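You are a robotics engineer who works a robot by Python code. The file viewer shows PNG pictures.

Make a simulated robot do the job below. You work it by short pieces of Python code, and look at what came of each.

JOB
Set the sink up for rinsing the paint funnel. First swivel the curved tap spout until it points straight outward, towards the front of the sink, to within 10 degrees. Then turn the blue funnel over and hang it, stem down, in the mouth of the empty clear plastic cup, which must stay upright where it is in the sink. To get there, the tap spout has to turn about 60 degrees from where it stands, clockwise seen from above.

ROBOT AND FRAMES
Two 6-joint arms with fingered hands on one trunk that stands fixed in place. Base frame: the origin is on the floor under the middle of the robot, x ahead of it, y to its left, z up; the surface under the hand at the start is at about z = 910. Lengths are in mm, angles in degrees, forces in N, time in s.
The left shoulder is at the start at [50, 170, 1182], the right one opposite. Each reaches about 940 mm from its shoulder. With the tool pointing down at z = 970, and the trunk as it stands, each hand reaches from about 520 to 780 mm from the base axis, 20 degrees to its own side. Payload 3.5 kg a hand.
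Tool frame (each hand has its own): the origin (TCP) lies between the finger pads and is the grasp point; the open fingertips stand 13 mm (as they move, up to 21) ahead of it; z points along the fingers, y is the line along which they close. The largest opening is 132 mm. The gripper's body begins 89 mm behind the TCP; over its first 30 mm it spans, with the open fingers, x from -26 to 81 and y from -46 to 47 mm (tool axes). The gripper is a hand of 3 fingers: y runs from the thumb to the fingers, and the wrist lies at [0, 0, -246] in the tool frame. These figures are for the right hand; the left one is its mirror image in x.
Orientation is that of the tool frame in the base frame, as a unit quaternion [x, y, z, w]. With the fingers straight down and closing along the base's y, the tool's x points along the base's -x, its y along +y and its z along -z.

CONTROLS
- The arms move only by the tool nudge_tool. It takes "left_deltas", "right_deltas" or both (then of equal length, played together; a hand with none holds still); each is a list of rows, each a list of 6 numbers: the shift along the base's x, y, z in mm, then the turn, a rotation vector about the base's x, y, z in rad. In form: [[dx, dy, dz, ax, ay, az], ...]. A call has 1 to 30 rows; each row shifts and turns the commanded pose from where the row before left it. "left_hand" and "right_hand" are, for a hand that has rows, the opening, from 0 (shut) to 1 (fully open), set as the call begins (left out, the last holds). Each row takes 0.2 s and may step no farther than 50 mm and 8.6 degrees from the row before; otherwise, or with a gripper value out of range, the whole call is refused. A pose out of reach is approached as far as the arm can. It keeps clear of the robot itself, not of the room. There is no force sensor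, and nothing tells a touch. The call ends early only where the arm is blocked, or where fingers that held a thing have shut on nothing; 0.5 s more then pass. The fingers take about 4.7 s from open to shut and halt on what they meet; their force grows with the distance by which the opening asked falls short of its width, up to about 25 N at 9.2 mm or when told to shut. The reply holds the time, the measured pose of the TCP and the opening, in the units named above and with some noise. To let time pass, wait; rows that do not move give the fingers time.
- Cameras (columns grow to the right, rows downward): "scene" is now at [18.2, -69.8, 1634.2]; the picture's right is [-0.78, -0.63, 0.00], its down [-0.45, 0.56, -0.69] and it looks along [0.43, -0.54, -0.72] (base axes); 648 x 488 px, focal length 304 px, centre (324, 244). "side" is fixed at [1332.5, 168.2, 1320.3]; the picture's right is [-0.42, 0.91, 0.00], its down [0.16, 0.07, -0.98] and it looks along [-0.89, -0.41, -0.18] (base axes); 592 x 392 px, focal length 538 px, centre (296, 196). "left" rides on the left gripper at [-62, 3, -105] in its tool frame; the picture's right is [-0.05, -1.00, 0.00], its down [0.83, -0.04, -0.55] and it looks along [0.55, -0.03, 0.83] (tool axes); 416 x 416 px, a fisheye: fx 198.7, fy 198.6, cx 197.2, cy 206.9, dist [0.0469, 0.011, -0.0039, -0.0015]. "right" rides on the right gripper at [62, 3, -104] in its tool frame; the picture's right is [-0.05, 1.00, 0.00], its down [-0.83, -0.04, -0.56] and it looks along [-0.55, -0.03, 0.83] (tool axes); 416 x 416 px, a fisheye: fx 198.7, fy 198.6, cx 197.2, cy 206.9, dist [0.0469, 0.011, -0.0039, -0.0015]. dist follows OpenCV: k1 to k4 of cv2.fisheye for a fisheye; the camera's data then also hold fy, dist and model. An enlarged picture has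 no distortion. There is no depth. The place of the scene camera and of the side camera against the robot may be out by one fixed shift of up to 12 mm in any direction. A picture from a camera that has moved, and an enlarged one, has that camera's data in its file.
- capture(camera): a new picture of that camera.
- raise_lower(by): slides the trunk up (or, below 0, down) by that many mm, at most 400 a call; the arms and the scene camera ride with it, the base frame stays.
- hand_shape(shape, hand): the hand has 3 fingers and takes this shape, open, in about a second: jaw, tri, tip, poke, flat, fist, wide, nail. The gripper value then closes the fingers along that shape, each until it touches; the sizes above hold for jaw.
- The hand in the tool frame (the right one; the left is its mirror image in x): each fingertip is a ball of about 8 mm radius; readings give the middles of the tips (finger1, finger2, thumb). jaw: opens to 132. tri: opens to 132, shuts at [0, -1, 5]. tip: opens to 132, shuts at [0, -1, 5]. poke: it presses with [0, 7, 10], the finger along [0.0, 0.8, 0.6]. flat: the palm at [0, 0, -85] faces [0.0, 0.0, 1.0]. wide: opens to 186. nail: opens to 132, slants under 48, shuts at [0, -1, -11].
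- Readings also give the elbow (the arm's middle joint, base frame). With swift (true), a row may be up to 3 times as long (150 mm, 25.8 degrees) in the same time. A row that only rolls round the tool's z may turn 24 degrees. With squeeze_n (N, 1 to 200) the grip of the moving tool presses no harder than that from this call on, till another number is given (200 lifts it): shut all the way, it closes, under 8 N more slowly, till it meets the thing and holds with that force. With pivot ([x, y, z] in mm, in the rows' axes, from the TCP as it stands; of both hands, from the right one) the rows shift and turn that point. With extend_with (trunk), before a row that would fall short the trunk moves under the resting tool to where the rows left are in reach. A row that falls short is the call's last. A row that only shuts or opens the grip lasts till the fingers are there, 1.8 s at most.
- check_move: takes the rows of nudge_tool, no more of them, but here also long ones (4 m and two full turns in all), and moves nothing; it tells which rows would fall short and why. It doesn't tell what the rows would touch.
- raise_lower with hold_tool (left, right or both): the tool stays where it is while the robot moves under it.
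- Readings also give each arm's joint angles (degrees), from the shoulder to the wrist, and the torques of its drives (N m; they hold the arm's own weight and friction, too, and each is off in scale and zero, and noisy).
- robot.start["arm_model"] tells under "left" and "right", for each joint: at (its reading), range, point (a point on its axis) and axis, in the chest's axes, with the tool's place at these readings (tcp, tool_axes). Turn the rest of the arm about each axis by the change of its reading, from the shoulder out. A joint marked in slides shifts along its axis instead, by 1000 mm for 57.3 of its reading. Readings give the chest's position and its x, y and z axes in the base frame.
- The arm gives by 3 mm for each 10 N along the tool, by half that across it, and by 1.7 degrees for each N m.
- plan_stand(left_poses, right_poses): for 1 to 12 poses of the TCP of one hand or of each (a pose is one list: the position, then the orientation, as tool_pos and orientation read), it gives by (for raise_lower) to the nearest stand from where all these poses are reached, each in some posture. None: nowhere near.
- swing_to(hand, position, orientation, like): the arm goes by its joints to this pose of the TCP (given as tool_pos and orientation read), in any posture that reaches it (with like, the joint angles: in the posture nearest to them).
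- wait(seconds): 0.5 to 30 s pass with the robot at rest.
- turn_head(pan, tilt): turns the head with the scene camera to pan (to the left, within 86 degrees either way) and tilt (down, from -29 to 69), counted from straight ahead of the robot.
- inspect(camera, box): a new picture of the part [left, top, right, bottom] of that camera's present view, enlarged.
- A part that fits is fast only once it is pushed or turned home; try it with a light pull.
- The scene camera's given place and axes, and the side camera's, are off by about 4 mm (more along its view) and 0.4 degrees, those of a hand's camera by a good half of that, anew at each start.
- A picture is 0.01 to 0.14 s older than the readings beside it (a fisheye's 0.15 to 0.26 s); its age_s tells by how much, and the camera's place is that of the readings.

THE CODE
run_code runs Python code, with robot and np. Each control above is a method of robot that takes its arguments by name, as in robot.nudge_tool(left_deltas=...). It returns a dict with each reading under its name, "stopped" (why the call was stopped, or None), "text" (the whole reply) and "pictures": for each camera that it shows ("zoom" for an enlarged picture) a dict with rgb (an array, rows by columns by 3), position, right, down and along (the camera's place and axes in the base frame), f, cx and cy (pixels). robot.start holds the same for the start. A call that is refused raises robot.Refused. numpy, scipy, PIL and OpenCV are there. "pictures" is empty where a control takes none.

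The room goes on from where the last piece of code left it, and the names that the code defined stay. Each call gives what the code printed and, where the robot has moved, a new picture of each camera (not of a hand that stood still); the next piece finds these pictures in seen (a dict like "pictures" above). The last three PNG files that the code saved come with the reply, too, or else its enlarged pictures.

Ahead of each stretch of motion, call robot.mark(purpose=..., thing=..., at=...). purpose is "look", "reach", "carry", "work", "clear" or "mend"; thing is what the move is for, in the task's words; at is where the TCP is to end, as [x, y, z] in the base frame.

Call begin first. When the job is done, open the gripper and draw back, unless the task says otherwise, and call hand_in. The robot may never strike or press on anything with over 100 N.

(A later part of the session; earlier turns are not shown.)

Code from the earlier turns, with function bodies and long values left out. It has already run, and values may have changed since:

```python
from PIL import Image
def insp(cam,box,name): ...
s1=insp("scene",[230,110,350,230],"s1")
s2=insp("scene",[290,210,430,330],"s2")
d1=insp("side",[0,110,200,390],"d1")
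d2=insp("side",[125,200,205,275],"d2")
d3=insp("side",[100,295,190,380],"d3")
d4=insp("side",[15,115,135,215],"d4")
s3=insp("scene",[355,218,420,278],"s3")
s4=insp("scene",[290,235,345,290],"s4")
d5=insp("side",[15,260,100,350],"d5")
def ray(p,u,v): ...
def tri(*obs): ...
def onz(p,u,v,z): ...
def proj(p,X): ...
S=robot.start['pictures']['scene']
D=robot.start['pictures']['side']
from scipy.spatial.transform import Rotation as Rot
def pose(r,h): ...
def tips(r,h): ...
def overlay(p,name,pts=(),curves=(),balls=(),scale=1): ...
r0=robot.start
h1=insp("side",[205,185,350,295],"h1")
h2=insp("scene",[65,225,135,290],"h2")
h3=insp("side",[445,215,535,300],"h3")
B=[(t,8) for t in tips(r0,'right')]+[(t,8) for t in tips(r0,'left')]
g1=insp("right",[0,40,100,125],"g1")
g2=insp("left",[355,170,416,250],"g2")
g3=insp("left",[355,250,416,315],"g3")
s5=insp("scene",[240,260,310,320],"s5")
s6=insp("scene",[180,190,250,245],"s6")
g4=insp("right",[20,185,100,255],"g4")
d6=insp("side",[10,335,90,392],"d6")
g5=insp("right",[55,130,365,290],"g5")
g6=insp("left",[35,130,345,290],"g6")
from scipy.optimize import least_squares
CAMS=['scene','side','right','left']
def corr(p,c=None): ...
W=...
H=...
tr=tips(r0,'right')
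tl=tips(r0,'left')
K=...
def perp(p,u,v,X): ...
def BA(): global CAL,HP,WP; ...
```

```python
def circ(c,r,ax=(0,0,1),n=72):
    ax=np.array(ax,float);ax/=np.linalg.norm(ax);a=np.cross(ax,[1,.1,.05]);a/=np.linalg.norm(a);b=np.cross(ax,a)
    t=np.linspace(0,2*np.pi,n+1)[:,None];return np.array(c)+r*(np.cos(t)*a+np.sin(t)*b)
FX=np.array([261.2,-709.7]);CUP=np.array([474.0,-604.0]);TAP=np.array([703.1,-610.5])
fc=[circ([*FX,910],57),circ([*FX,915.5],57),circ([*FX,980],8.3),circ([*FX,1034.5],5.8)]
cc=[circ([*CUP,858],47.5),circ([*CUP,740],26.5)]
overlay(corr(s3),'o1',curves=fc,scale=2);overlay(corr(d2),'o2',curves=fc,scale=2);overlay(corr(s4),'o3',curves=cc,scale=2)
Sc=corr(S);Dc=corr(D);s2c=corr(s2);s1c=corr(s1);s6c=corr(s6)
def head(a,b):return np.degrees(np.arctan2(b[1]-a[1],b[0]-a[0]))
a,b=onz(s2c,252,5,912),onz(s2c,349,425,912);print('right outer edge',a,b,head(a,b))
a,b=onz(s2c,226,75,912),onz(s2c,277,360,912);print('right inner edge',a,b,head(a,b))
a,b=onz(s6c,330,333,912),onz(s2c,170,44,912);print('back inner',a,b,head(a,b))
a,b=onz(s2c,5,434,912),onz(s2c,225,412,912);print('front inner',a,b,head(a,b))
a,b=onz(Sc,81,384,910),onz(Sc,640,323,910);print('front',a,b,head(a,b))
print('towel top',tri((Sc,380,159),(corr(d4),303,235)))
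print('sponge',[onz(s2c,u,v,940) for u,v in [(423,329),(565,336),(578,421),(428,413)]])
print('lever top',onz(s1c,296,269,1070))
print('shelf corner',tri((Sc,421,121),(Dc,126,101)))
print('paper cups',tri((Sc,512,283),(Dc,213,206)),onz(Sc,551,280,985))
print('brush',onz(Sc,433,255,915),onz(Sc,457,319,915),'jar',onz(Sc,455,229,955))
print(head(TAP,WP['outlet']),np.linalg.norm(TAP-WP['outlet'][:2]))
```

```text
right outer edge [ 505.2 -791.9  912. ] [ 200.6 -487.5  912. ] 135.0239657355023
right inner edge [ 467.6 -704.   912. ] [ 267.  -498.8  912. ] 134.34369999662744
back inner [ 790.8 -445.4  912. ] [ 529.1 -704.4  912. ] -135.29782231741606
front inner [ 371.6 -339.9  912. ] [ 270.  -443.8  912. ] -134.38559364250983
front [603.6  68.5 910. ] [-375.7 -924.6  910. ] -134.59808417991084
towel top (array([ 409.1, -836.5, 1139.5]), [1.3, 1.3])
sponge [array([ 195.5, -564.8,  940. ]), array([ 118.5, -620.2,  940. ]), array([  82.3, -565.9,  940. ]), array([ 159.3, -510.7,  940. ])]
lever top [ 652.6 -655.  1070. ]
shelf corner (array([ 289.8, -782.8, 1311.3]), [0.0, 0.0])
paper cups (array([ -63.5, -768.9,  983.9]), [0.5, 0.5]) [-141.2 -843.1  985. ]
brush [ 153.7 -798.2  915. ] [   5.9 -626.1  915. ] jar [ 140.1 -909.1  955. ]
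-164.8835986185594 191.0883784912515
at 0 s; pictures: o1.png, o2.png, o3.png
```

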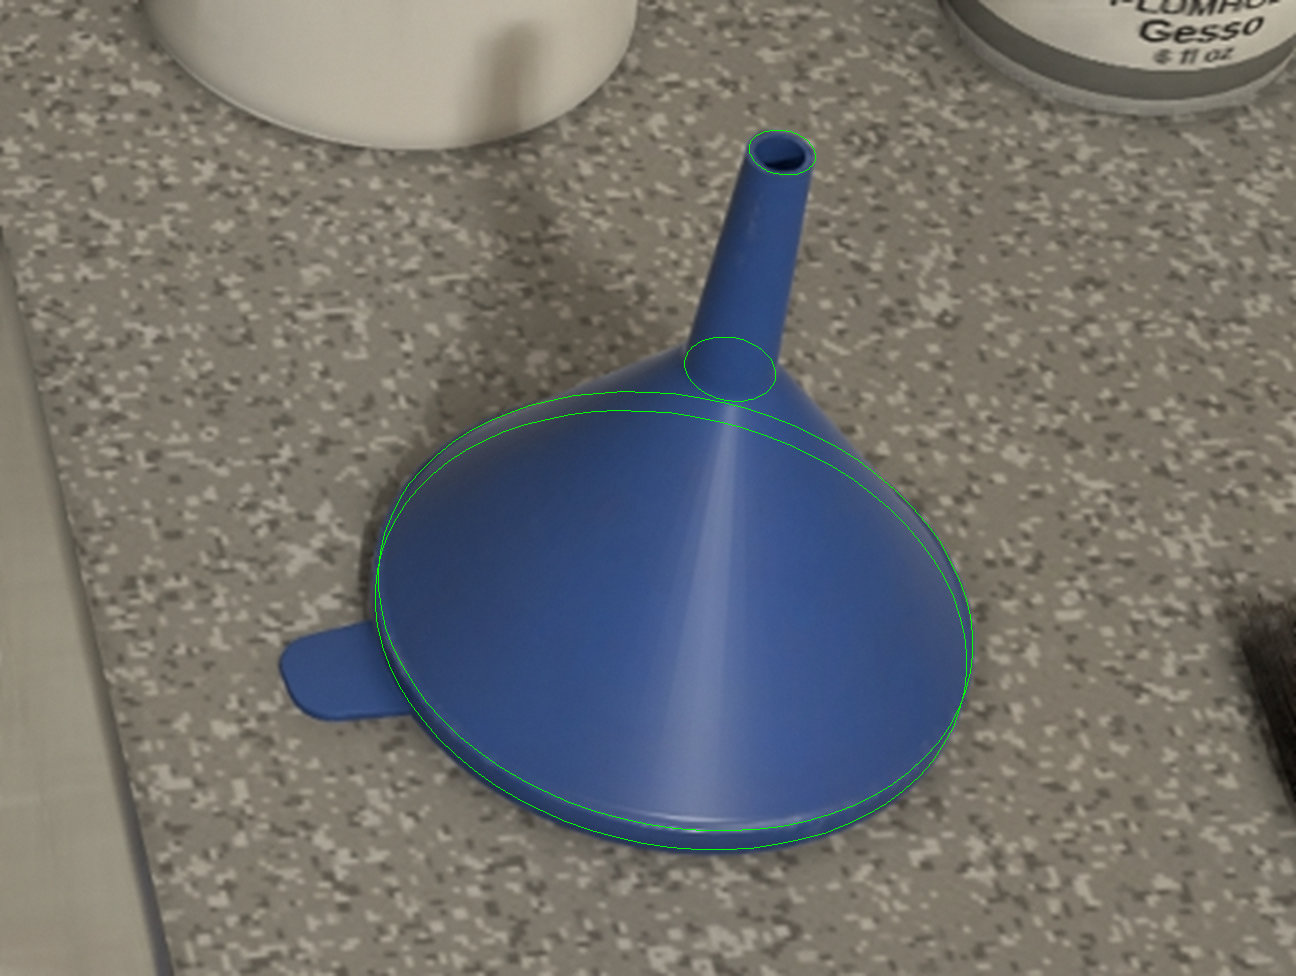

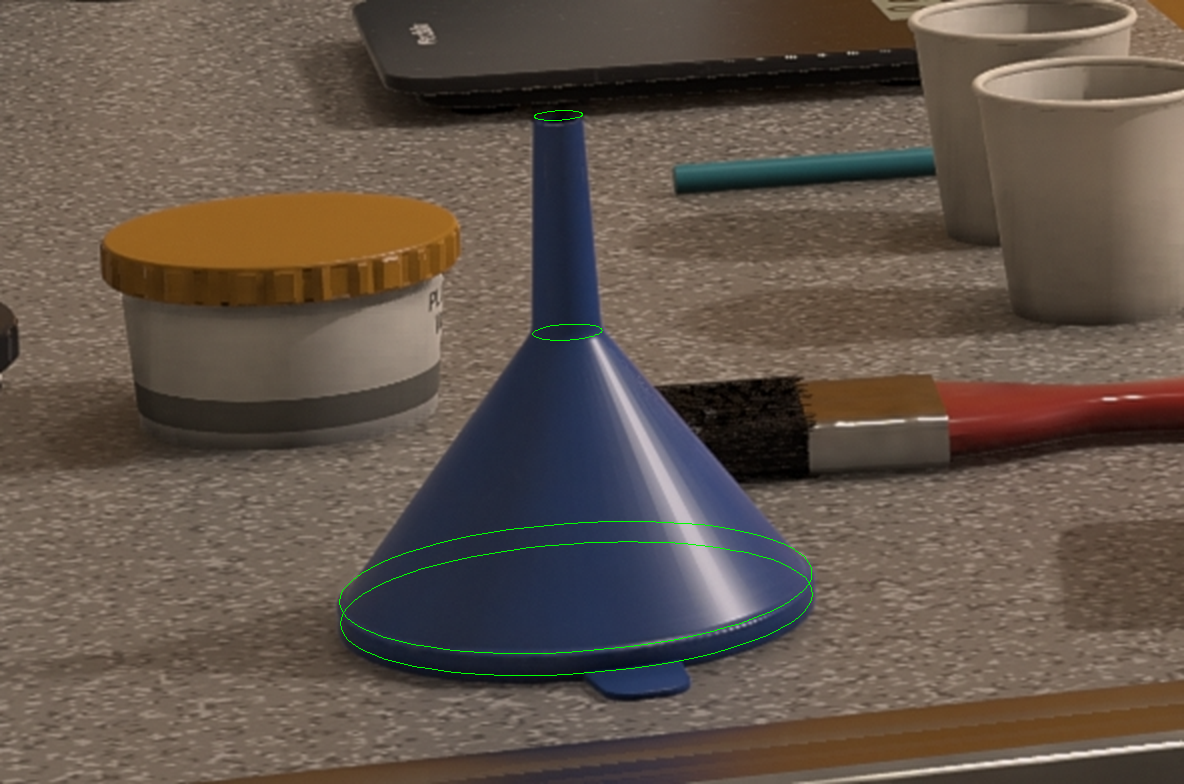

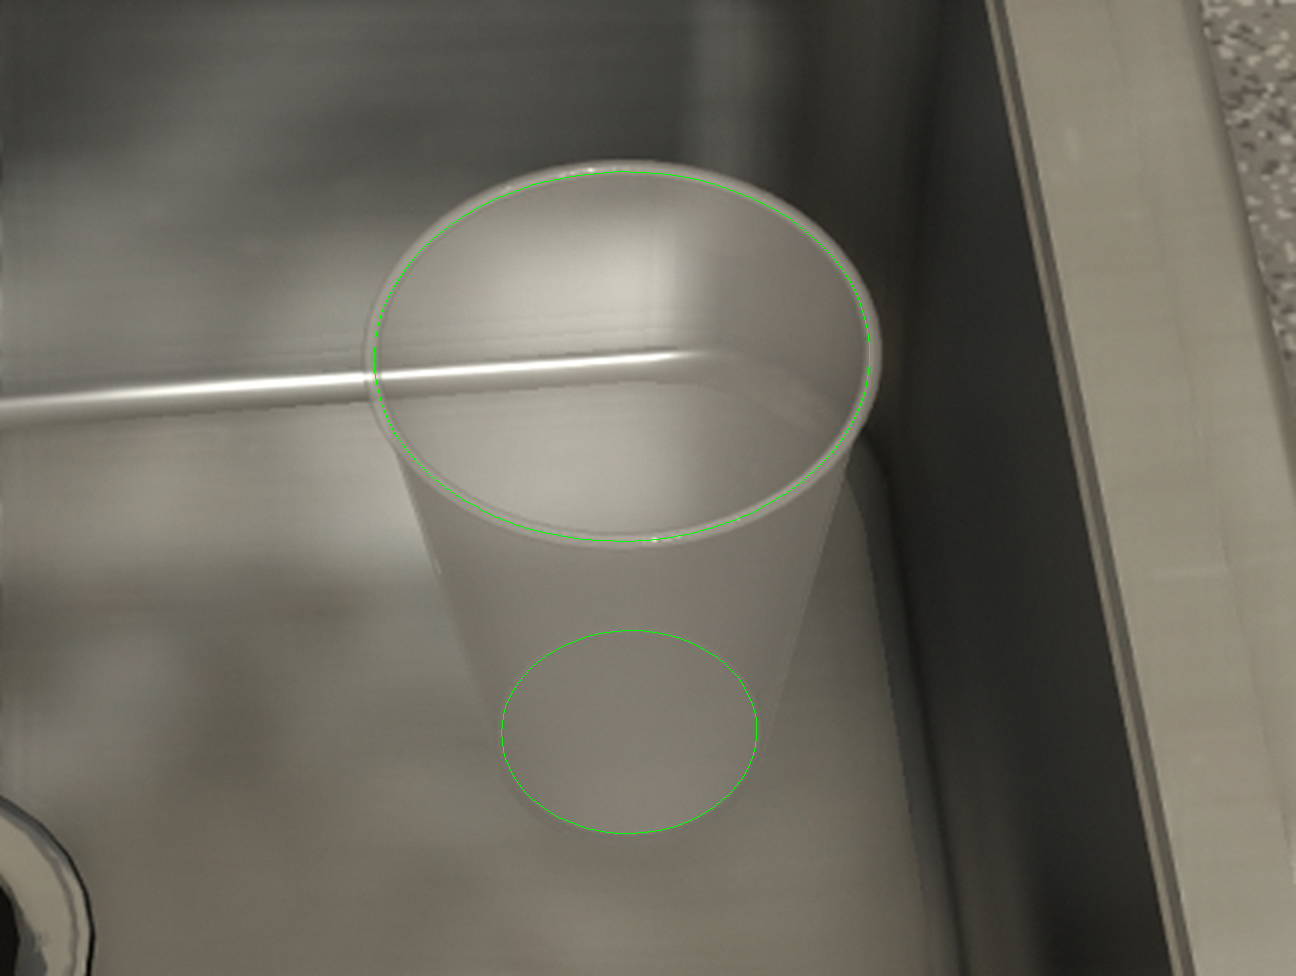

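```python
AM=robot.start['arm_model'];CH=np.array(r0['chest position'],float)
def hv(h):return np.array([np.cos(np.radians(h)),np.sin(np.radians(h)),0])
UP=np.array([0,0,1.])
def fk(h,q,ch=None):
    m=AM[h];R=np.eye(3);t=np.zeros(3)
    for i in range(7):
        d=q[i]-m['at'][i];a=np.array(m['axis'][i])
        if i==2:continue
        if m['slides'][i]: Ri=np.eye(3);ti=a*d*1000/57.3
        else:
            Ri=Rot.from_rotvec(a*np.radians(d)).as_matrix();P=np.array(m['point'][i]);ti=P-Ri@P
        t=R@ti+t;R=R@Ri
    return R@np.array(m['tcp'])+t+(CH if ch is None else ch),R@np.array(m['tool_axes']).T
def ik(h,p,R,q0):
    idx=[0,1,3,4,5,6]
    def f(x):
        q=np.zeros(7);q[idx]=x;P,Q=fk(h,q);return np.concatenate([P-p,300*Rot.from_matrix(Q@R.T).as_rotvec()])
    s=least_squares(f,np.array(q0)[idx]);q=np.zeros(7);q[idx]=s.x;return q
def frame(z,x=None,y=None):
    z=np.array(z,float);z/=np.linalg.norm(z)
    if x is not None: y=np.cross(z,x);y/=np.linalg.norm(y);x=np.cross(y,z)
    else: x=np.cross(y,z);x/=np.linalg.norm(x);y=np.cross(z,x)
    return np.stack([x,y,z],1)
RA=95.5;ZC=1166.
def spout(h,n=40):
    t=np.linspace(0,np.pi,n)[:,None];c=np.array([*TAP,ZC])+RA*hv(h)
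    arc=c+RA*(-np.cos(t)*hv(h)+np.sin(t)*UP)
    return np.vstack([[[*TAP,z] for z in np.linspace(915,ZC,25)],arc,[arc[-1]-UP*d for d in np.linspace(5,ZC-1115,8)]])
sp=spout(195.1)
overlay(corr(s1),'o1',curves=[sp],balls=[(x,12) for x in sp[25::6]],scale=2)
overlay(corr(d4),'o2',curves=[sp],balls=[(x,12) for x in sp[25::6]],scale=2)
w1=insp("side",[230,55,400,215],"w1")
def tap_pose(h,back=0,a=45):
    e=hv(h)*np.cos(np.radians(a))+UP*np.sin(np.radians(a))
    return np.array([*TAP,ZC])+RA*hv(h)+e*(RA+back),frame(-e,x=UP)
q=[50,110,0,10,0,-90,90]
for n,(p,R) in dict(pre=tap_pose(195,70),g=tap_pose(195,5),mid=tap_pose(165,5),end=tap_pose(135,5),out=tap_pose(135,60),
   prepick=(np.array([*FX,1060])-40*hv(-25),frame(hv(-25),x=UP)),pick=(np.array([*FX,1006])-6*hv(-25),frame(hv(-25),x=UP)),
   ho0=(np.array([400,-480,1050.]),frame(hv(20),x=hv(-70))),ho=(np.array([400,-480,1050.]),frame(hv(20),x=-UP)),back=(np.array([400,-480,1050.])-150*hv(20),frame(hv(20),x=-UP))).items():
    q=ik('right',p,R,q);print(n,p,q,'wrist',p-246*R[:,2])
def left_pose(c,h,b=37,s=6,back=0):
    # c: middle of the funnel's mouth (mouth up); pinch s mm down the cone from the band
    z=hv(h)*np.sin(np.radians(b))-UP*np.cos(np.radians(b));w=hv(h)*np.sin(np.radians(37.2))-UP*np.cos(np.radians(37.2))
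    return np.array(c)-56.5*hv(h)-6*UP+w*s-z*(5+back),frame(z,y=hv(h))
q=[-60,100,0,10,0,-60,0]
for n,(p,R) in dict(pre=left_pose([400,-480,1147],-61.5,back=50),ho=left_pose([400,-480,1147],-61.5),above=left_pose([*CUP,1010],-61.3),fin=left_pose([*CUP,879],-61.3)).items():
    q=ik('left',p,R,q);print(n,p,q,'wrist',p-246*R[:,2])
PL=lambda p,R:[*map(float,p),*map(float,Rot.from_matrix(R).as_quat())]
print(robot.plan_stand(left_poses=[PL(*left_pose([*CUP,879],-61.3)),PL(*left_pose([*CUP,1010],-61.3))])['text'])
```

```text
w1 (392, 592, 3) {'position': [1332.5, 168.2, 1320.3], 'right': [-0.4172, 0.9088, 0.0], 'down': [0.1619, 0.0743, -0.984], 'along': [-0.8943, -0.4105, -0.1781], 'f': 1319.3, 'cx': 249.4, 'cy': 345.5, 'age_s': 0.073, 'rgb': None}
pre [ 497.8 -665.5 1283. ] [ 62.7 114.3   0.   14.1  44.3 -98.9  25.7] wrist [ 329.8 -710.5 1457. ]
g [ 542.2 -653.6 1237.1] [ 58.5 110.3   0.   13.7  42.7 -93.3  25.7] wrist [ 374.2 -698.6 1411. ]
mid [ 542.2 -567.4 1237.1] [ 47.4 115.6   0.    6.3  22.9 -76.6  60.2] wrist [ 374.2 -522.4 1411. ]
end [ 585.3 -492.7 1237.1] [ 25.8 116.6   0.    5.2 -14.  -73.7 107.8] wrist [ 462.3 -369.7 1411. ]
out [ 557.8 -465.2 1276. ] [ 24.1 122.4   0.    4.5 -14.9 -79.8 107.8] wrist [ 434.8 -342.2 1449.9]
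prepick [ 224.9 -692.8 1060. ] [ 96.8  73.8   0.    1.1  95.2 -72.5 -17. ] wrist [   2.  -588.8 1060. ]
pick [ 255.8 -707.2 1006. ] [ 92.5  67.8   0.    2.7  98.8 -69.2 -23.8] wrist [  32.8 -603.2 1006. ]
ho0 [ 400. -480. 1050.] [ 73.4  72.1   0.    0.7  88.9 -93.2  72.1] wrist [ 168.8 -564.1 1050. ]
ho [ 400. -480. 1050.] [ 73.4  72.1   0.    0.7  88.9 -93.2 162.1] wrist [ 168.8 -564.1 1050. ]
back [ 259.  -531.3 1050. ] [  93.    73.5    0.     2.6   83.  -112.   162.1] wrist [  27.9 -615.4 1050. ]
pre [ 359.  -404.4 1180.1] [-61.8 111.1   0.    6.8  -0.2 -74.1   0.4] wrist [ 288.3 -274.3 1376.6]
ho [ 373.3 -430.9 1140.2] [-61.8 106.1   0.    7.7  -0.2 -69.2   0.4] wrist [ 302.7 -300.8 1336.7]
above [ 447.2 -555.  1003.2] [-61.3  91.5   0.   14.8   0.  -54.5   0. ] wrist [ 376.1 -425.1 1199.7]
fin [ 447.2 -555.   872.2] [-61.3  80.5   0.   15.3   0.  -43.5   0.1] wrist [ 376.1 -425.1 1068.7]
by: None
at 0 s; pictures: scene, side, o1.png, o2.png, w1.png
```

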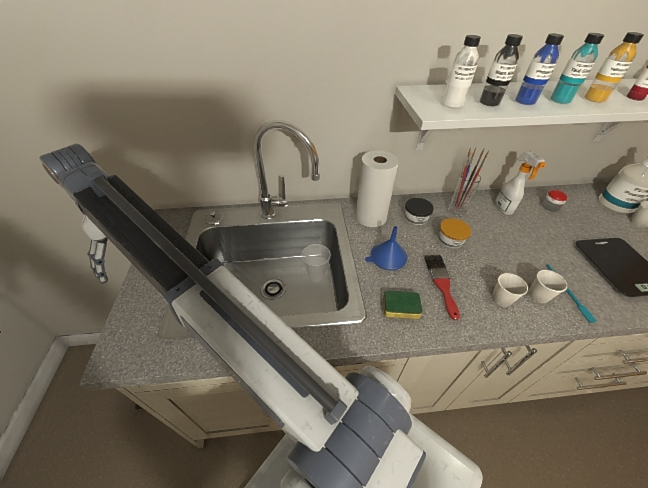

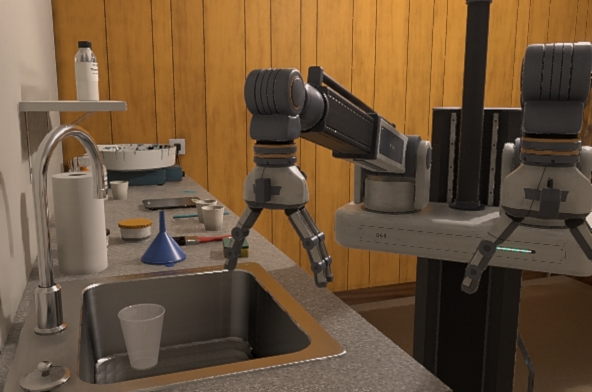

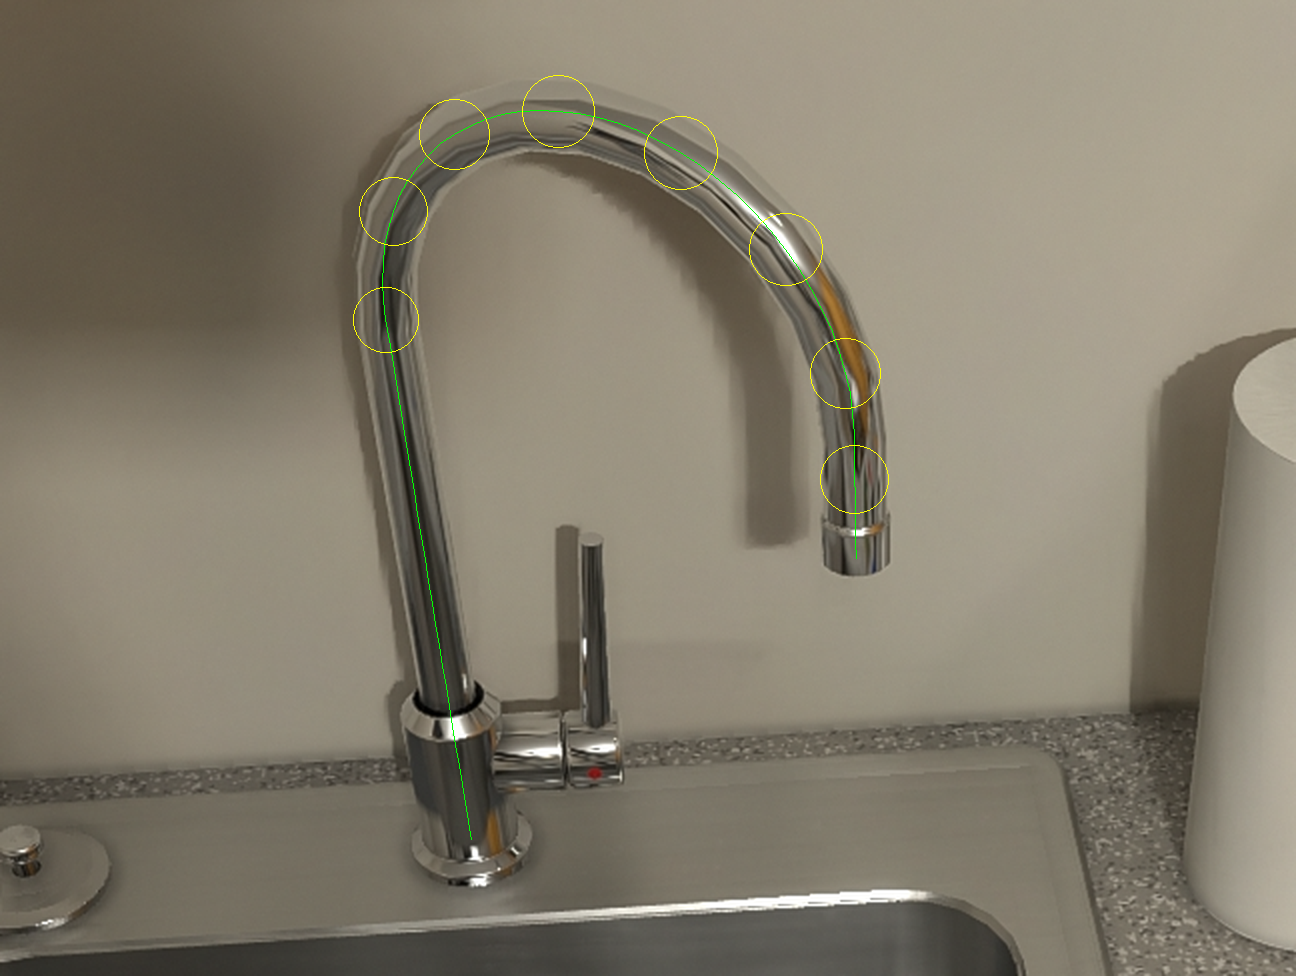

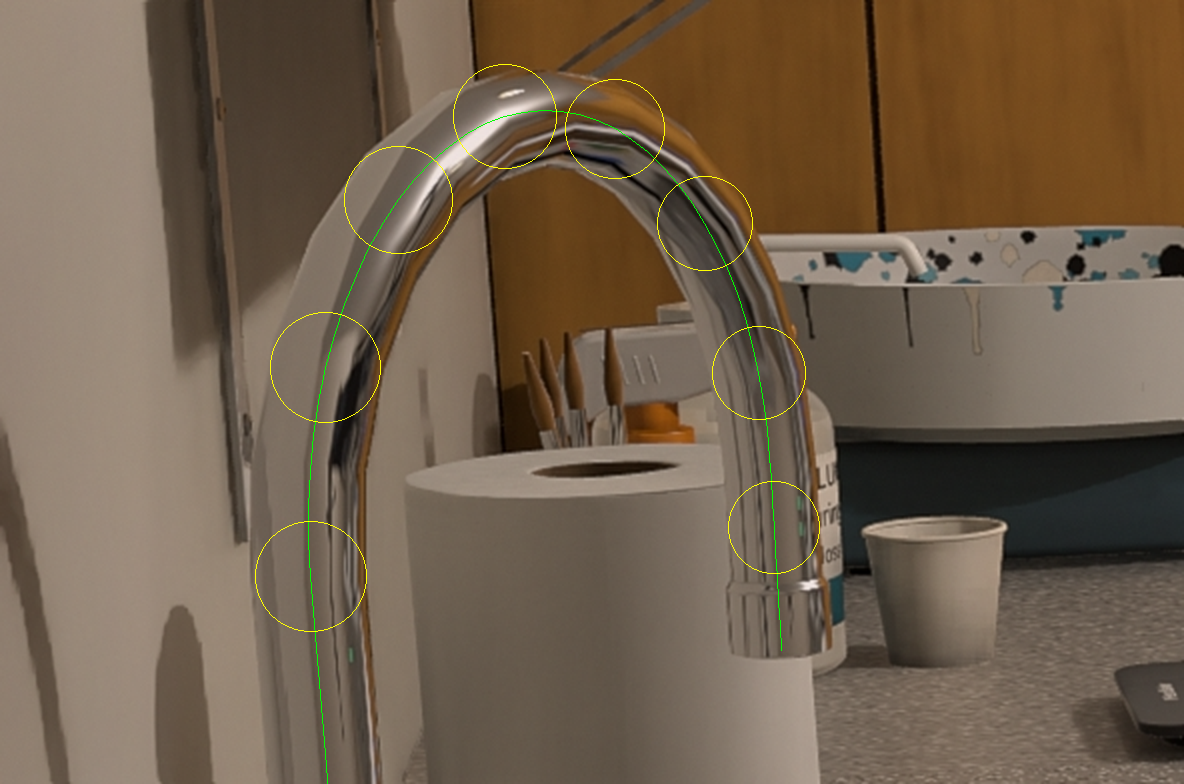

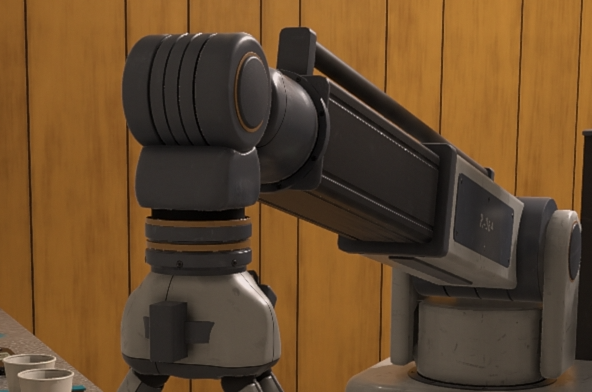

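```python
ZC=1164.5
LS=CH+np.array([48.6,170,0.8]);RS=CH+np.array([48.6,-170,0.8])
def rotabout(p,R,c,deg):
    Q=Rot.from_rotvec([0,0,np.radians(deg)]).as_matrix();return c+Q@(p-c),Q@R
def delta(a,b):return [*map(float,b[0]-a[0]),*map(float,Rot.from_matrix(b[1]@a[1].T).as_rotvec())]
fin=left_pose([*CUP,879],-61.3)
for d in (61.3,122,45,30,15,0):
    print(d,robot.plan_stand(left_poses=[PL(*rotabout(*fin,LS,d))])['text'])
L0=pose(r0,'left')
print(robot.check_move(left_deltas=[delta(L0,rotabout(*fin,LS,61.3))])['text'])
print(robot.check_move(left_deltas=[delta(L0,fin)])['text'])
R0=pose(r0,'right')
Ra=rotabout(*R0,RS,-50);Rb=rotabout(*R0,RS,-100)
Z=[0.]*6
La=left_pose([400,-480,1147],-61.5,back=50)
print(robot.check_move(right_deltas=[delta(R0,Ra),delta(Ra,Rb),Z,Z],left_deltas=[Z,Z,delta(L0,La),delta(La,fin)])['text'])
```

```text
61.3 by: None
122 by: None
45 by: None
30 by: None
15 by: None
0 by: None
every row is in reach
left fingertips at the last pose, as now bent (base frame): [[938.0, 157.0, 914.0], [938.0, 181.0, 914.0], [818.0, 169.0, 825.0]]
left hand would fall short: row 1 (row 1: the arm would meet the other arm; short by 479.0 mm and 92.0 degrees; no clear posture reaches the last pose from here; with extend_with the robot looks for a place from which the rows are in reach)
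left fingertips at the last pose, as now bent (base frame): [[466.0, -616.0, 914.0], [487.0, -604.0, 914.0], [419.0, -505.0, 825.0]]
every row is in reach
left fingertips at the last pose, as now bent (base frame): [[466.0, -616.0, 914.0], [487.0, -604.0, 914.0], [419.0, -505.0, 825.0]]
right fingertips at the last pose, as now bent (base frame): [[15.0, -793.0, 1075.0], [11.0, -817.0, 1075.0], [-134.0, -779.0, 1076.0]]
at 0 s; pictures: scene, side
```

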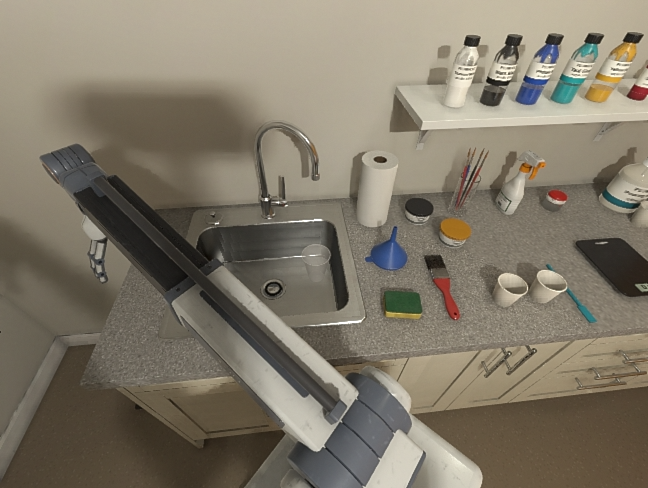

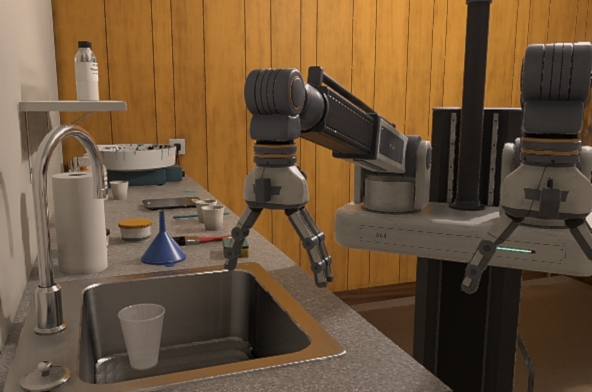

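```python
def chk(seqR,seqL,Rs=None,Ls=None):
    Rs=Rs or R0;Ls=Ls or L0
    rr=[];ll=[]
    for a,b in zip(seqR,seqL):
        rr.append(Z if a is None else delta(Rs,a));ll.append(Z if b is None else delta(Ls,b))
        Rs=a or Rs;Ls=b or Ls
    return robot.check_move(right_deltas=rr,left_deltas=ll)['text'].split('\nleft fingertips')[0]
pick=(np.array([*FX,1006])-6*hv(-25),frame(hv(-25),x=UP))
for HO,psi in (((400,-490,1050.),12),((380,-470,1050.),20),((420,-510,1050.),5)):
    HO=np.array(HO);hl=head(LS,HO)
    ho0=((HO+pick[0])/2+[0,0,30],frame(hv((psi-25)/2),x=hv((psi-25)/2-90)));ho=(HO-6*hv(psi),frame(hv(psi),x=-UP));bk=(HO-150*hv(psi),ho[1])
    print(HO,psi,ik('right',*ho,[73,72,0,1,89,-93,162]))
    for b in (37,34,32,45):
        print('  ',b,chk([tap_pose(195,70),tap_pose(135,60),pick,ho0,ho,None,None,bk,None,None],
          [None]*5+[left_pose(HO+97*UP,hl,b,back=50),left_pose(HO+97*UP,hl,b),None,left_pose([*CUP,1010],-61.3,b),left_pose([*CUP,879],-61.3,b)]))
```

```text
[ 400. -490. 1050.] 12 [ 74.7  71.    0.   -0.7  91.  -86.8 161. ]
   37 right hand would fall short: row 3, 4, 5, 6, 7, 8 (row 3: joint 3 at its end (1 is at the shoulder); short by 390.0 mm and 40.0 degrees; another posture of the arm reaches the last pose; with extend_with the robot looks for a place from which the rows are in reach)
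   34 right hand would fall short: row 3, 4, 5, 6, 7, 8 (row 3: joint 3 at its end (1 is at the shoulder); short by 390.0 mm and 40.0 degrees; another posture of the arm reaches the last pose; with extend_with the robot looks for a place from which the rows are in reach)
   32 left hand would fall short: row 10 (row 10: joint 3 at its end (1 is at the shoulder); short by 55.0 mm and 0.0 degrees; no clear posture reaches the last pose from here; it does with the tool turned by [-26.0, -14.0, 0.0] degrees about the base axes; with extend_with the robot looks for a place from which the rows are in reach)
right hand would fall short: row 3, 4, 5, 6, 7, 8 (row 3: joint 3 at its end (1 is at the shoulder); short by 390.0 mm and 40.0 degrees; another posture of the arm reaches the last pose; with extend_with the robot looks for a place from which the rows are in reach)
   45 right hand would fall short: row 3, 4, 5, 6, 7, 8 (row 3: joint 3 at its end (1 is at the shoulder); short by 390.0 mm and 40.0 degrees; another posture of the arm reaches the last pose; with extend_with the robot looks for a place from which the rows are in reach)
[ 380. -470. 1050.] 20 [ 76.6  71.5   0.   -0.1  87.8 -96.3 161.4]
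   37 right hand would fall short: row 3, 4, 5, 6, 7 (row 3: joint 3 at its end (1 is at the shoulder); short by 390.0 mm and 40.0 degrees; another posture of the arm reaches the last pose; with extend_with the robot looks for a place from which the rows are in reach)
   34 right hand would fall short: row 3, 4, 5, 6, 7 (row 3: joint 3 at its end (1 is at the shoulder); short by 390.0 mm and 40.0 degrees; another posture of the arm reaches the last pose; with extend_with the robot looks for a place from which the rows are in reach)
   32 left hand would fall short: row 10 (row 10: joint 3 at its end (1 is at the shoulder); short by 55.0 mm and 0.0 degrees; no clear posture reaches the last pose from here; it does with the tool turned by [-26.0, -14.0, 0.0] degrees about the base axes; with extend_with the robot looks for a place from which the rows are in reach)
right hand would fall short: row 3, 4, 5, 6, 7 (row 3: joint 3 at its end (1 is at the shoulder); short by 390.0 mm and 40.0 degrees; another posture of the arm reaches the last pose; with extend_with the robot looks for a place from which the rows are in reach)
   45 right hand would fall short: row 3, 4, 5, 6, 7 (row 3: joint 3 at its end (1 is at the shoulder); short by 390.0 mm and 40.0 degrees; another posture of the arm reaches the last pose; with extend_with the robot looks for a place from which the rows are in reach)
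[ 420. -510. 1050.] 5 [ 72.   70.8   0.   -1.   94.3 -77.7 160.3]
   37 left hand would fall short: row 10 (row 10: the arm would meet the other arm; short by 52.0 mm and 0.0 degrees; no clear posture reaches the last pose from here; with extend_with the robot looks for a place from which the rows are in reach)
right hand would fall short: row 3, 4, 5, 6, 7, 8, 9, 10 (row 3: joint 3 at its end (1 is at the shoulder); short by 390.0 mm and 40.0 degrees; the last pose is in reach with the trunk moved by -350.0 mm; with extend_with the robot looks for a place from which the rows are in reach)
   34 left hand would fall short: row 10 (row 10: the arm would meet the other arm; short by 34.0 mm and 0.0 degrees; no clear posture reaches the last pose from here; it does with the tool turned by [-26.0, -14.0, 0.0] degrees about the base axes; with extend_with the robot looks for a place from which the rows are in reach)
right hand would fall short: row 3, 4, 5, 6, 7, 8, 9, 10 (row 3: joint 3 at its end (1 is at the shoulder); short by 390.0 mm and 40.0 degrees; the last pose is in reach with the trunk moved by -350.0 mm; with extend_with the robot looks for a place from which the rows are in reach)
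   32 left hand would fall short: row 10 (row 10: joint 3 at its end (1 is at the shoulder); short by 55.0 mm and 0.0 degrees; no clear posture reaches the last pose from here; it does with the tool turned by [-26.0, -14.0, 0.0] degrees about the base axes; with extend_with the robot looks for a place from which the rows are in reach)
right hand would fall short: row 3, 4, 5, 6, 7, 8, 9, 10 (row 3: joint 3 at its end (1 is at the shoulder); short by 390.0 mm and 40.0 degrees; the last pose is in reach with the trunk moved by -350.0 mm; with extend_with the robot looks for a place from which the rows are in reach)
   45 left hand would fall short: row 10 (row 10: the arm would meet the other arm; short by 69.0 mm and 0.0 degrees; another posture of the arm reaches the last pose; with extend_with the robot looks for a place from which the rows are in reach)
right hand would fall short: row 3, 4, 5, 6, 7, 8, 9, 10 (row 3: joint 3 at its end (1 is at the shoulder); short by 390.0 mm and 40.0 degrees; the last pose is in reach with the trunk moved by -350.0 mm; with extend_with the robot looks for a place from which the rows are in reach)
at 0 s; pictures: scene, side
```

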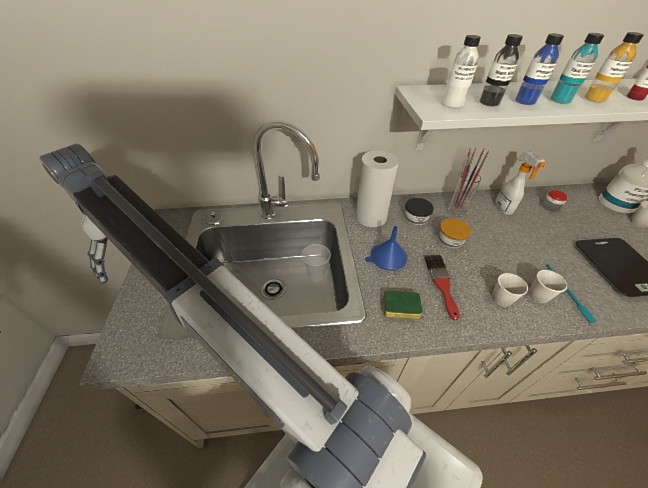

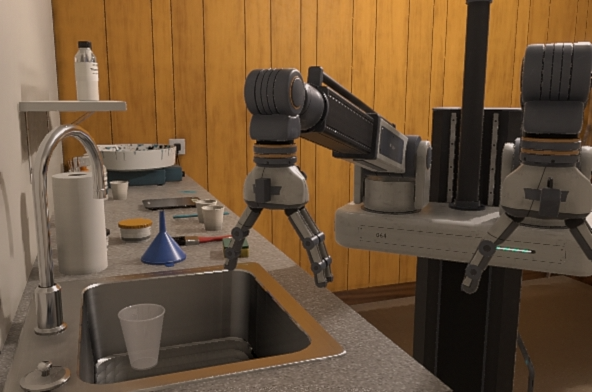

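```python
from scipy.interpolate import PchipInterpolator, CubicSpline
NF=hv(135.2);NL=hv(45.2)
SPH=195.1
def sd_box(P,c,ax,half):
    q=np.abs((P-c)@np.array(ax).T)-half;return np.linalg.norm(np.maximum(q,0),axis=1)+np.minimum(q.max(1),0)
def sd_cyl(P,xy,r,z0,z1):
    q=np.stack([np.linalg.norm(P[:,:2]-xy,axis=1)-r,np.abs(P[:,2]-(z0+z1)/2)-(z1-z0)/2],1);return np.linalg.norm(np.maximum(q,0),axis=1)+np.minimum(q.max(1),0)
def obst(P,funnel=True):
    o={}
    o['spout']=np.linalg.norm(P[:,None]-spout(SPH)[None],axis=2).min(1)-12
    o['shelf']=sd_box(P,np.array([290,-783,1305.])-NF*90-NL*500,[NF,NL,UP],[90,500,14])
    o['bottles']=sd_box(P,np.array([290,-783,1400.])-NF*90-NL*530,[NF,NL,UP],[60,450,100])
    o['towel']=sd_cyl(P,np.array([409,-836.]),60,900,1142)
    o['lever']=sd_cyl(P,np.array([655,-657.]),15,950,1080)
    o['sponge']=sd_box(P,np.array([139,-565,925.]),[hv(35.7),hv(125.7),UP],[50,35,17])
    o['pcup']=sd_cyl(P,np.array([-64,-769.]),45,900,987)
    o['cup']=sd_cyl(P,CUP,50,740,860)
    u=(P-np.array([467.6,-704,0]))@NL;v=(P-np.array([529,-704.4,0]))@NF
    ins=np.minimum(np.minimum(u,470-u),np.minimum(v,367-v));dz=P[:,2]-913
    o['counter']=np.where(ins>0,np.hypot(ins,np.maximum(dz,0)),dz)
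    if funnel:
        r=np.linalg.norm(P[:,:2]-FX,axis=1)
        o['stem']=sd_cyl(P,FX,8,975,1035);o['cone']=np.maximum((r-57.5)*.797+(P[:,2]-915)*.605,P[:,2]-982)
    return o
def body(h,q,gap,held=None):
    p,R=fk(h,q);sg=1 if h=='right' else -1;L=[]
    for x,s in((12,1),(-12,1),(0,-1)):
        y=gap/2+8;ch=[(y,5+8*np.sin(np.pi*min(gap,132)/132)),(y*.8+13,-14),(y*.4+30,-46),(33,-88)]
        for i in range(3):
            for t in(0,.5):L.append((x,s*(ch[i][0]*(1-t)+ch[i+1][0]*t),ch[i][1]*(1-t)+ch[i+1][1]*t,8.5 if i==0 else 11))
    L+=[(0,20,-112,32),(0,-20,-112,32),(62*sg,3,-105,24),(0,0,-140,38),(0,0,-175,36),(0,0,-205,45),(0,0,-246,52)]
    L=np.array(L);P=p+L[:,:3]@R.T;r=L[:,3]
    w=p-246*R[:,2];s=RS if h=='right' else LS;n=np.linalg.norm(w-s)
    ds=np.arange(80,n,40);P=np.vstack([P,w+(s-w)/n*ds[:,None]]);r=np.concatenate([r,np.full(len(ds),62)])
    if held is not None:
        P=np.vstack([P,p+held@R.T]);r=np.concatenate([r,np.full(len(held),1)])
    return P,r
def report(h,Q,gap,held=None,funnel=True):
    best={}
    for i,q in enumerate(Q):
        P,r=body(h,q,gap,held)
        for k,v in obst(P,funnel).items():
            m=(v-r).min()
            if k not in best or m<best[k][0]:best[k]=(round(float(m)),i)
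    print(h,len(Q)-1,'rows; q min',Q.min(0),'max',Q.max(0));print('   ',{k:v for k,v in best.items() if v[0]<100})
def jpath(h,qs,step=40,ang=7.5,ease=(.35,.25)):
    qs=np.array(qs,float)
    def cost(Q):
        F=[fk(h,q) for q in Q]
        return np.array([max(np.linalg.norm(b[0]-a[0])/step,np.degrees(Rot.from_matrix(b[1]@a[1].T).magnitude())/ang) for a,b in zip(F,F[1:])])
    ts=np.concatenate([[0],np.cumsum([cost(np.linspace(a,b,12)).sum() for a,b in zip(qs,qs[1:])])])
    sp=PchipInterpolator(ts,qs);T=np.linspace(0,ts[-1],240);c=np.concatenate([[0],np.cumsum(cost(sp(T)))])
    v=np.minimum(1,np.minimum(np.sqrt(ease[0]**2+c*.5),np.sqrt(ease[1]**2+(c[-1]-c)*.4)))
    tt=np.concatenate([[0],np.cumsum(np.diff(c)/((v[1:]+v[:-1])/2))]);n=int(np.ceil(tt[-1]))
    return sp(np.interp(np.linspace(0,tt[-1],n+1),tt,T))
def rows_of(poses):return [delta(a,b) for a,b in zip(poses,poses[1:])]
qR0=ik('right',*R0,r0['right_joint angles']);qL0=ik('left',*L0,r0['left_joint angles'])
q_pre=ik('right',*tap_pose(195.1,55),[62,114,0,14,44,-99,26])
q_pre2=ik('right',*tap_pose(188,85),[62,114,0,14,44,-99,26])
Q1=jpath('right',[qR0,[26,116,0,9.5,15,-98,-35],q_pre2,q_pre]);report('right',Q1,60)
SPH=135.2
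q_end=ik('right',*tap_pose(135.2,5),[26,116,0,5,-14,-74,108]);q_out=ik('right',*tap_pose(135.2,55),q_end)
PSI=-25
def pick_pose(back,up=0):return np.array([*FX,1006+up])-back*hv(PSI),frame(hv(PSI),x=UP)
q_pick=ik('right',*pick_pose(6),[92,68,0,3,99,-69,-24]);q_pp=ik('right',*pick_pose(45,20),q_pick);print(q_pp)
Q2=jpath('right',[q_end,q_out,[70,100,0,2,50,-72,35],q_pp]);report('right',Q2[3:],55)
print(np.array([fk('right',q)[0] for q in Q2]))
def funnel_pts(c,ax,tab):
    # c mouth centre, ax from mouth to tip
    c=np.array(c,float);ax=np.array(ax,float)
    return np.vstack([circ(c,57.5,ax,16),circ(c+38*ax,33,ax,8),[c+125*ax,c+80*np.array(tab)]])
p,R=pick_pose(6);heldR=(funnel_pts([*FX,909],UP,hv(49.6))-p)@R
for HO,psi in (((410,-500,1050.),20),((400,-490,1050.),24),((420,-505,1050.),22)):
    HO=np.array(HO);hl=head(LS,HO)
    ho=(HO-6*hv(psi),frame(hv(psi),x=-UP));q_ho=ik('right',*ho,[73,72,0,1,89,-93,162])
    q_up=ik('right',*pick_pose(6,35),q_pick)
    Q3=jpath('right',[q_pick,q_up,q_ho]);report('right',Q3[3:],14,heldR,False)
    q_bk=q_ho+[17,0,0,1,0,-8,0];bk=fk('right',q_bk);print(HO,hl,q_ho,bk[0])
    seq=[fk('right',q) for q in [*Q1[8::8],Q1[-1],*Q2[::5],q_pick,*Q3[6::6],q_ho]]
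    for b in (37,45):
        print('  ',b,len(seq),chk(seq+[None,None,bk,None,None],
          [None]*len(seq)+[left_pose(HO+97*UP,hl,b,back=50),left_pose(HO+97*UP,hl,b),None,left_pose([*CUP,1010],-61.3,b),left_pose([*CUP,879],-61.3,b)]))
SPH=195.1
```

```text
right 28 rows; q min [   0.   102.7    0.     9.5    0.  -102.9  -90.1] max [ 62.3 116.9   0.   14.   43.9 -96.3  31.4]
    {'spout': (20, 23)}
[ 97.4  69.6   0.    1.6  96.3 -73.5 -21.4]
right 13 rows; q min [ 28.9  69.6   0.    1.6  -8.4 -78.1 -21.4] max [ 97.4 120.    0.    3.7  96.3 -72.  100.8]
    {'spout': (-4, 1), 'towel': (81, 8), 'sponge': (50, 13), 'counter': (61, 13), 'stem': (3, 11), 'cone': (39, 12)}
[[ 584.9 -493.1 1235.6]
 [ 577.4 -483.5 1249.9]
 [ 562.3 -469.8 1269.9]
 [ 544.8 -483.5 1244.6]
 [ 529.2 -506.4 1216.2]
 [ 511.  -530.4 1190.4]
 [ 489.2 -555.2 1168.5]
 [ 463.9 -580.4 1151.2]
 [ 435.6 -604.9 1138.1]
 [ 405.  -626.8 1125.6]
 [ 373.2 -645.2 1110.6]
 [ 340.6 -661.  1094.5]
 [ 307.2 -673.7 1077.2]
 [ 275.6 -682.7 1059.7]
 [ 250.4 -687.6 1044.9]
 [ 232.1 -689.8 1033.5]
 [ 220.4 -690.7 1026. ]]
right 25 rows; q min [ 73.7  72.1   0.    1.9  88.9 -93.5  -9.8] max [ 92.4  73.    0.    2.   96.1 -68.7 163. ]
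    {'spout': (89, 25), 'towel': (83, 0), 'sponge': (56, 23), 'counter': (7, 3)}
[ 410. -500. 1050.] -61.805500662212985 [ 73.7  73.    0.    1.9  88.9 -93.5 163. ] [ 287.7 -574.9 1054.8]
   37 14 every row is in reach
   45 14 every row is in reach
right 25 rows; q min [ 74.4  72.1   0.    2.   87.5 -98.   -9.6] max [ 92.4  73.2   0.    2.2  95.9 -68.7 163. ]
    {'spout': (99, 25), 'towel': (83, 0), 'sponge': (56, 13), 'counter': (6, 4)}
[ 400. -490. 1050.] -62.11949659545537 [ 74.4  73.2   0.    2.2  87.5 -98.  163. ] [ 278.6 -563.2 1054.8]
   37 14 every row is in reach
   45 14 every row is in reach
right 25 rows; q min [ 72.6  72.2   0.    2.   88.6 -94.4  -9.6] max [ 92.4  73.6   0.    2.8  96.  -68.7 163.5]
    {'spout': (80, 25), 'towel': (83, 0), 'sponge': (57, 18), 'counter': (9, 3)}
[ 420. -505. 1050.] -61.32470796474308 [ 72.6  73.6   0.    2.8  88.6 -94.4 163.5] [ 295.  -582.9 1054.7]
   37 14 every row is in reach
   45 14 every row is in reach
at 0 s; pictures: scene, side
```

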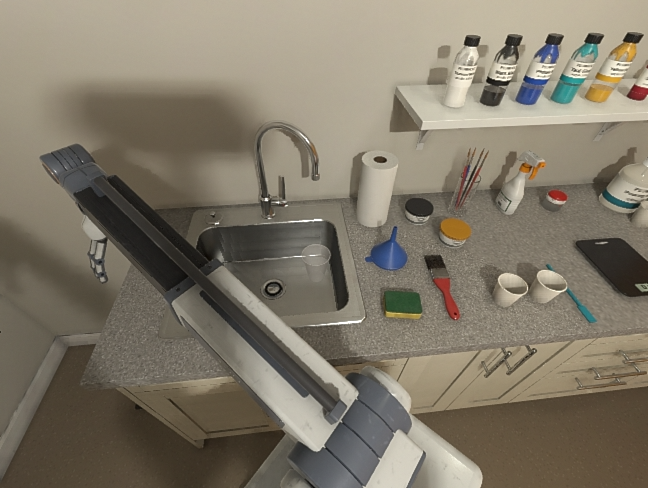

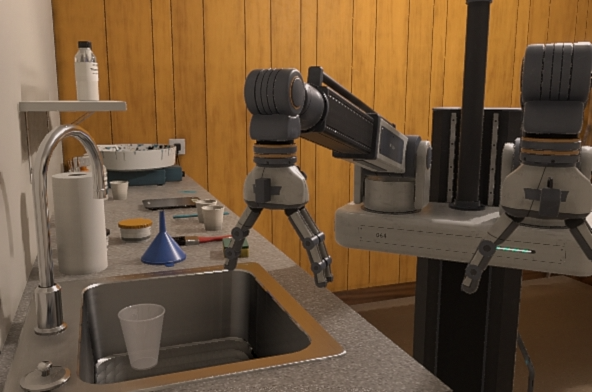

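```python
def show(r,hs=('right','left')):
    print('t',r['time_s'],'stopped',r['stopped'],'chest',r['chest position'])
    for h in hs:print(h,r[h+'_tool_pos'],'gap',r[h+'_finger_gap'],'q',r[h+'_joint angles'],'tq',r[h+'_joint torques'],'tips',r[h+'_fingertips'])
q_pre2=ik('right',*tap_pose(189,100),q_pre)
Q1=jpath('right',[qR0,[26,117,0,9.5,15,-100,-35],q_pre2,q_pre]);report('right',Q1,60)
P1=[R0]+[fk('right',q) for q in Q1[1:]];rows=rows_of(P1)
c=robot.check_move(right_deltas=rows)['text'];print(c)
if c.startswith('every') and len(rows)<=30:
    robot.mark(purpose='reach',thing='tap spout',at=tap_pose(195.1,5)[0].tolist())
    r1=robot.nudge_tool(right_deltas=rows,right_hand=0.45);show(r1);CR=P1[-1];print(CR[0])
```

```text
right 28 rows; q min [   0.   102.7    0.     9.5    0.  -102.9  -90.1] max [ 63.1 117.6   0.   14.   43.9 -97.6  30.4]
    {'spout': (31, 22)}
every row is in reach
right fingertips at the last pose, as now bent (base frame): [[538.0, -731.0, 1277.0], [522.0, -735.0, 1260.0], [491.0, -589.0, 1269.0]]
t 6.8 stopped None chest [1.2, -1.3, 1181.6]
right [505.8, -663.2, 1272.0] gap 58.4 q [62.0, 113.6, 0.0, 14.0, 44.0, -97.8, 25.8] tq [-0.42, 11.68, 0.17, 10.63, 0.56, 0.33, 0.01] tips [[11.7, 36.9, 5.3], [-13.0, 36.4, 4.4], [-0.7, -38.3, 3.4]]
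left [682.8, 170.0, 1098.1] gap 131.7 q [0.0, 104.5, 0.0, 13.3, 0.0, -104.5, 90.0] tq [-0.67, 14.8, 1.1, 5.19, -0.11, 0.24, 0.11] tips [[-12.1, 74.5, 5.8], [11.7, 74.3, 5.1], [0.1, -75.0, 4.4]]
[ 508.2 -663.1 1270.9]
at 7 s; pictures: scene, right, side
```

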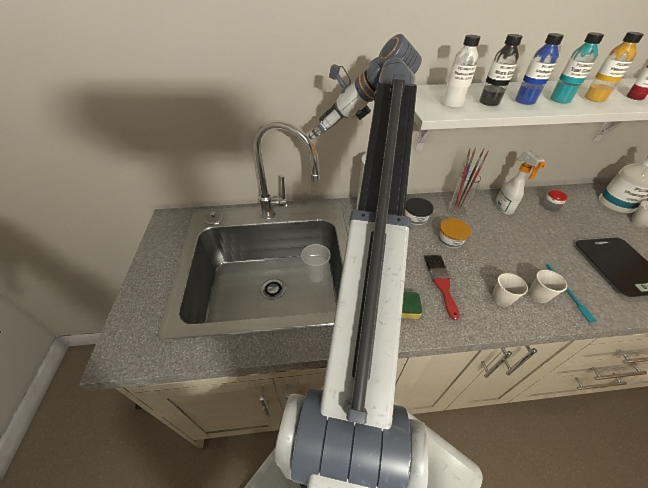

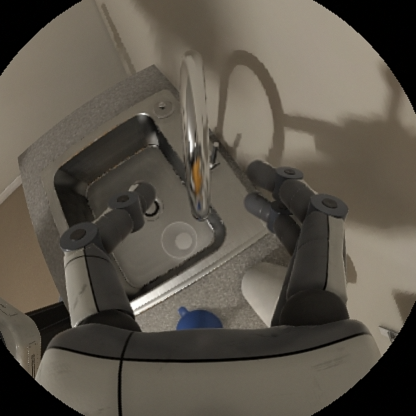

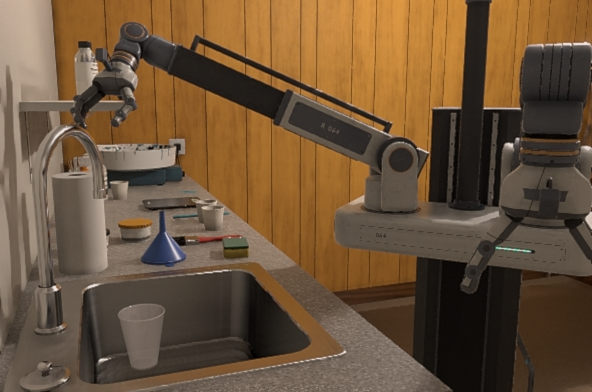

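```python
def insp(cam,box,name=None):
    r=robot.inspect(camera=cam,box=[int(round(b)) for b in box]);p=r['pictures']['zoom'];p['cam']=cam
    if name: Image.fromarray(p['rgb']).save(name+'.png')
    return p
g7=insp('right',[150,210,210,270]);g8=insp('right',[100,40,300,260]);d7=insp('side',[40,50,170,160])
sp=spout(195.1)
overlay(corr(g7),'o1',curves=[circ([*CUP,858],48.3),circ([*CUP,740],27)],scale=2)
overlay(corr(g8),'o2',curves=[sp],pts=[WP['plug'],WP['drain']],balls=[(t,8) for t in tips(r1,'right')],scale=2)
overlay(corr(d7),'o3',curves=[sp],balls=[(t,8) for t in tips(r1,'right')],scale=2)
```

```text
at 7 s; pictures: o1.png, o2.png, o3.png
```

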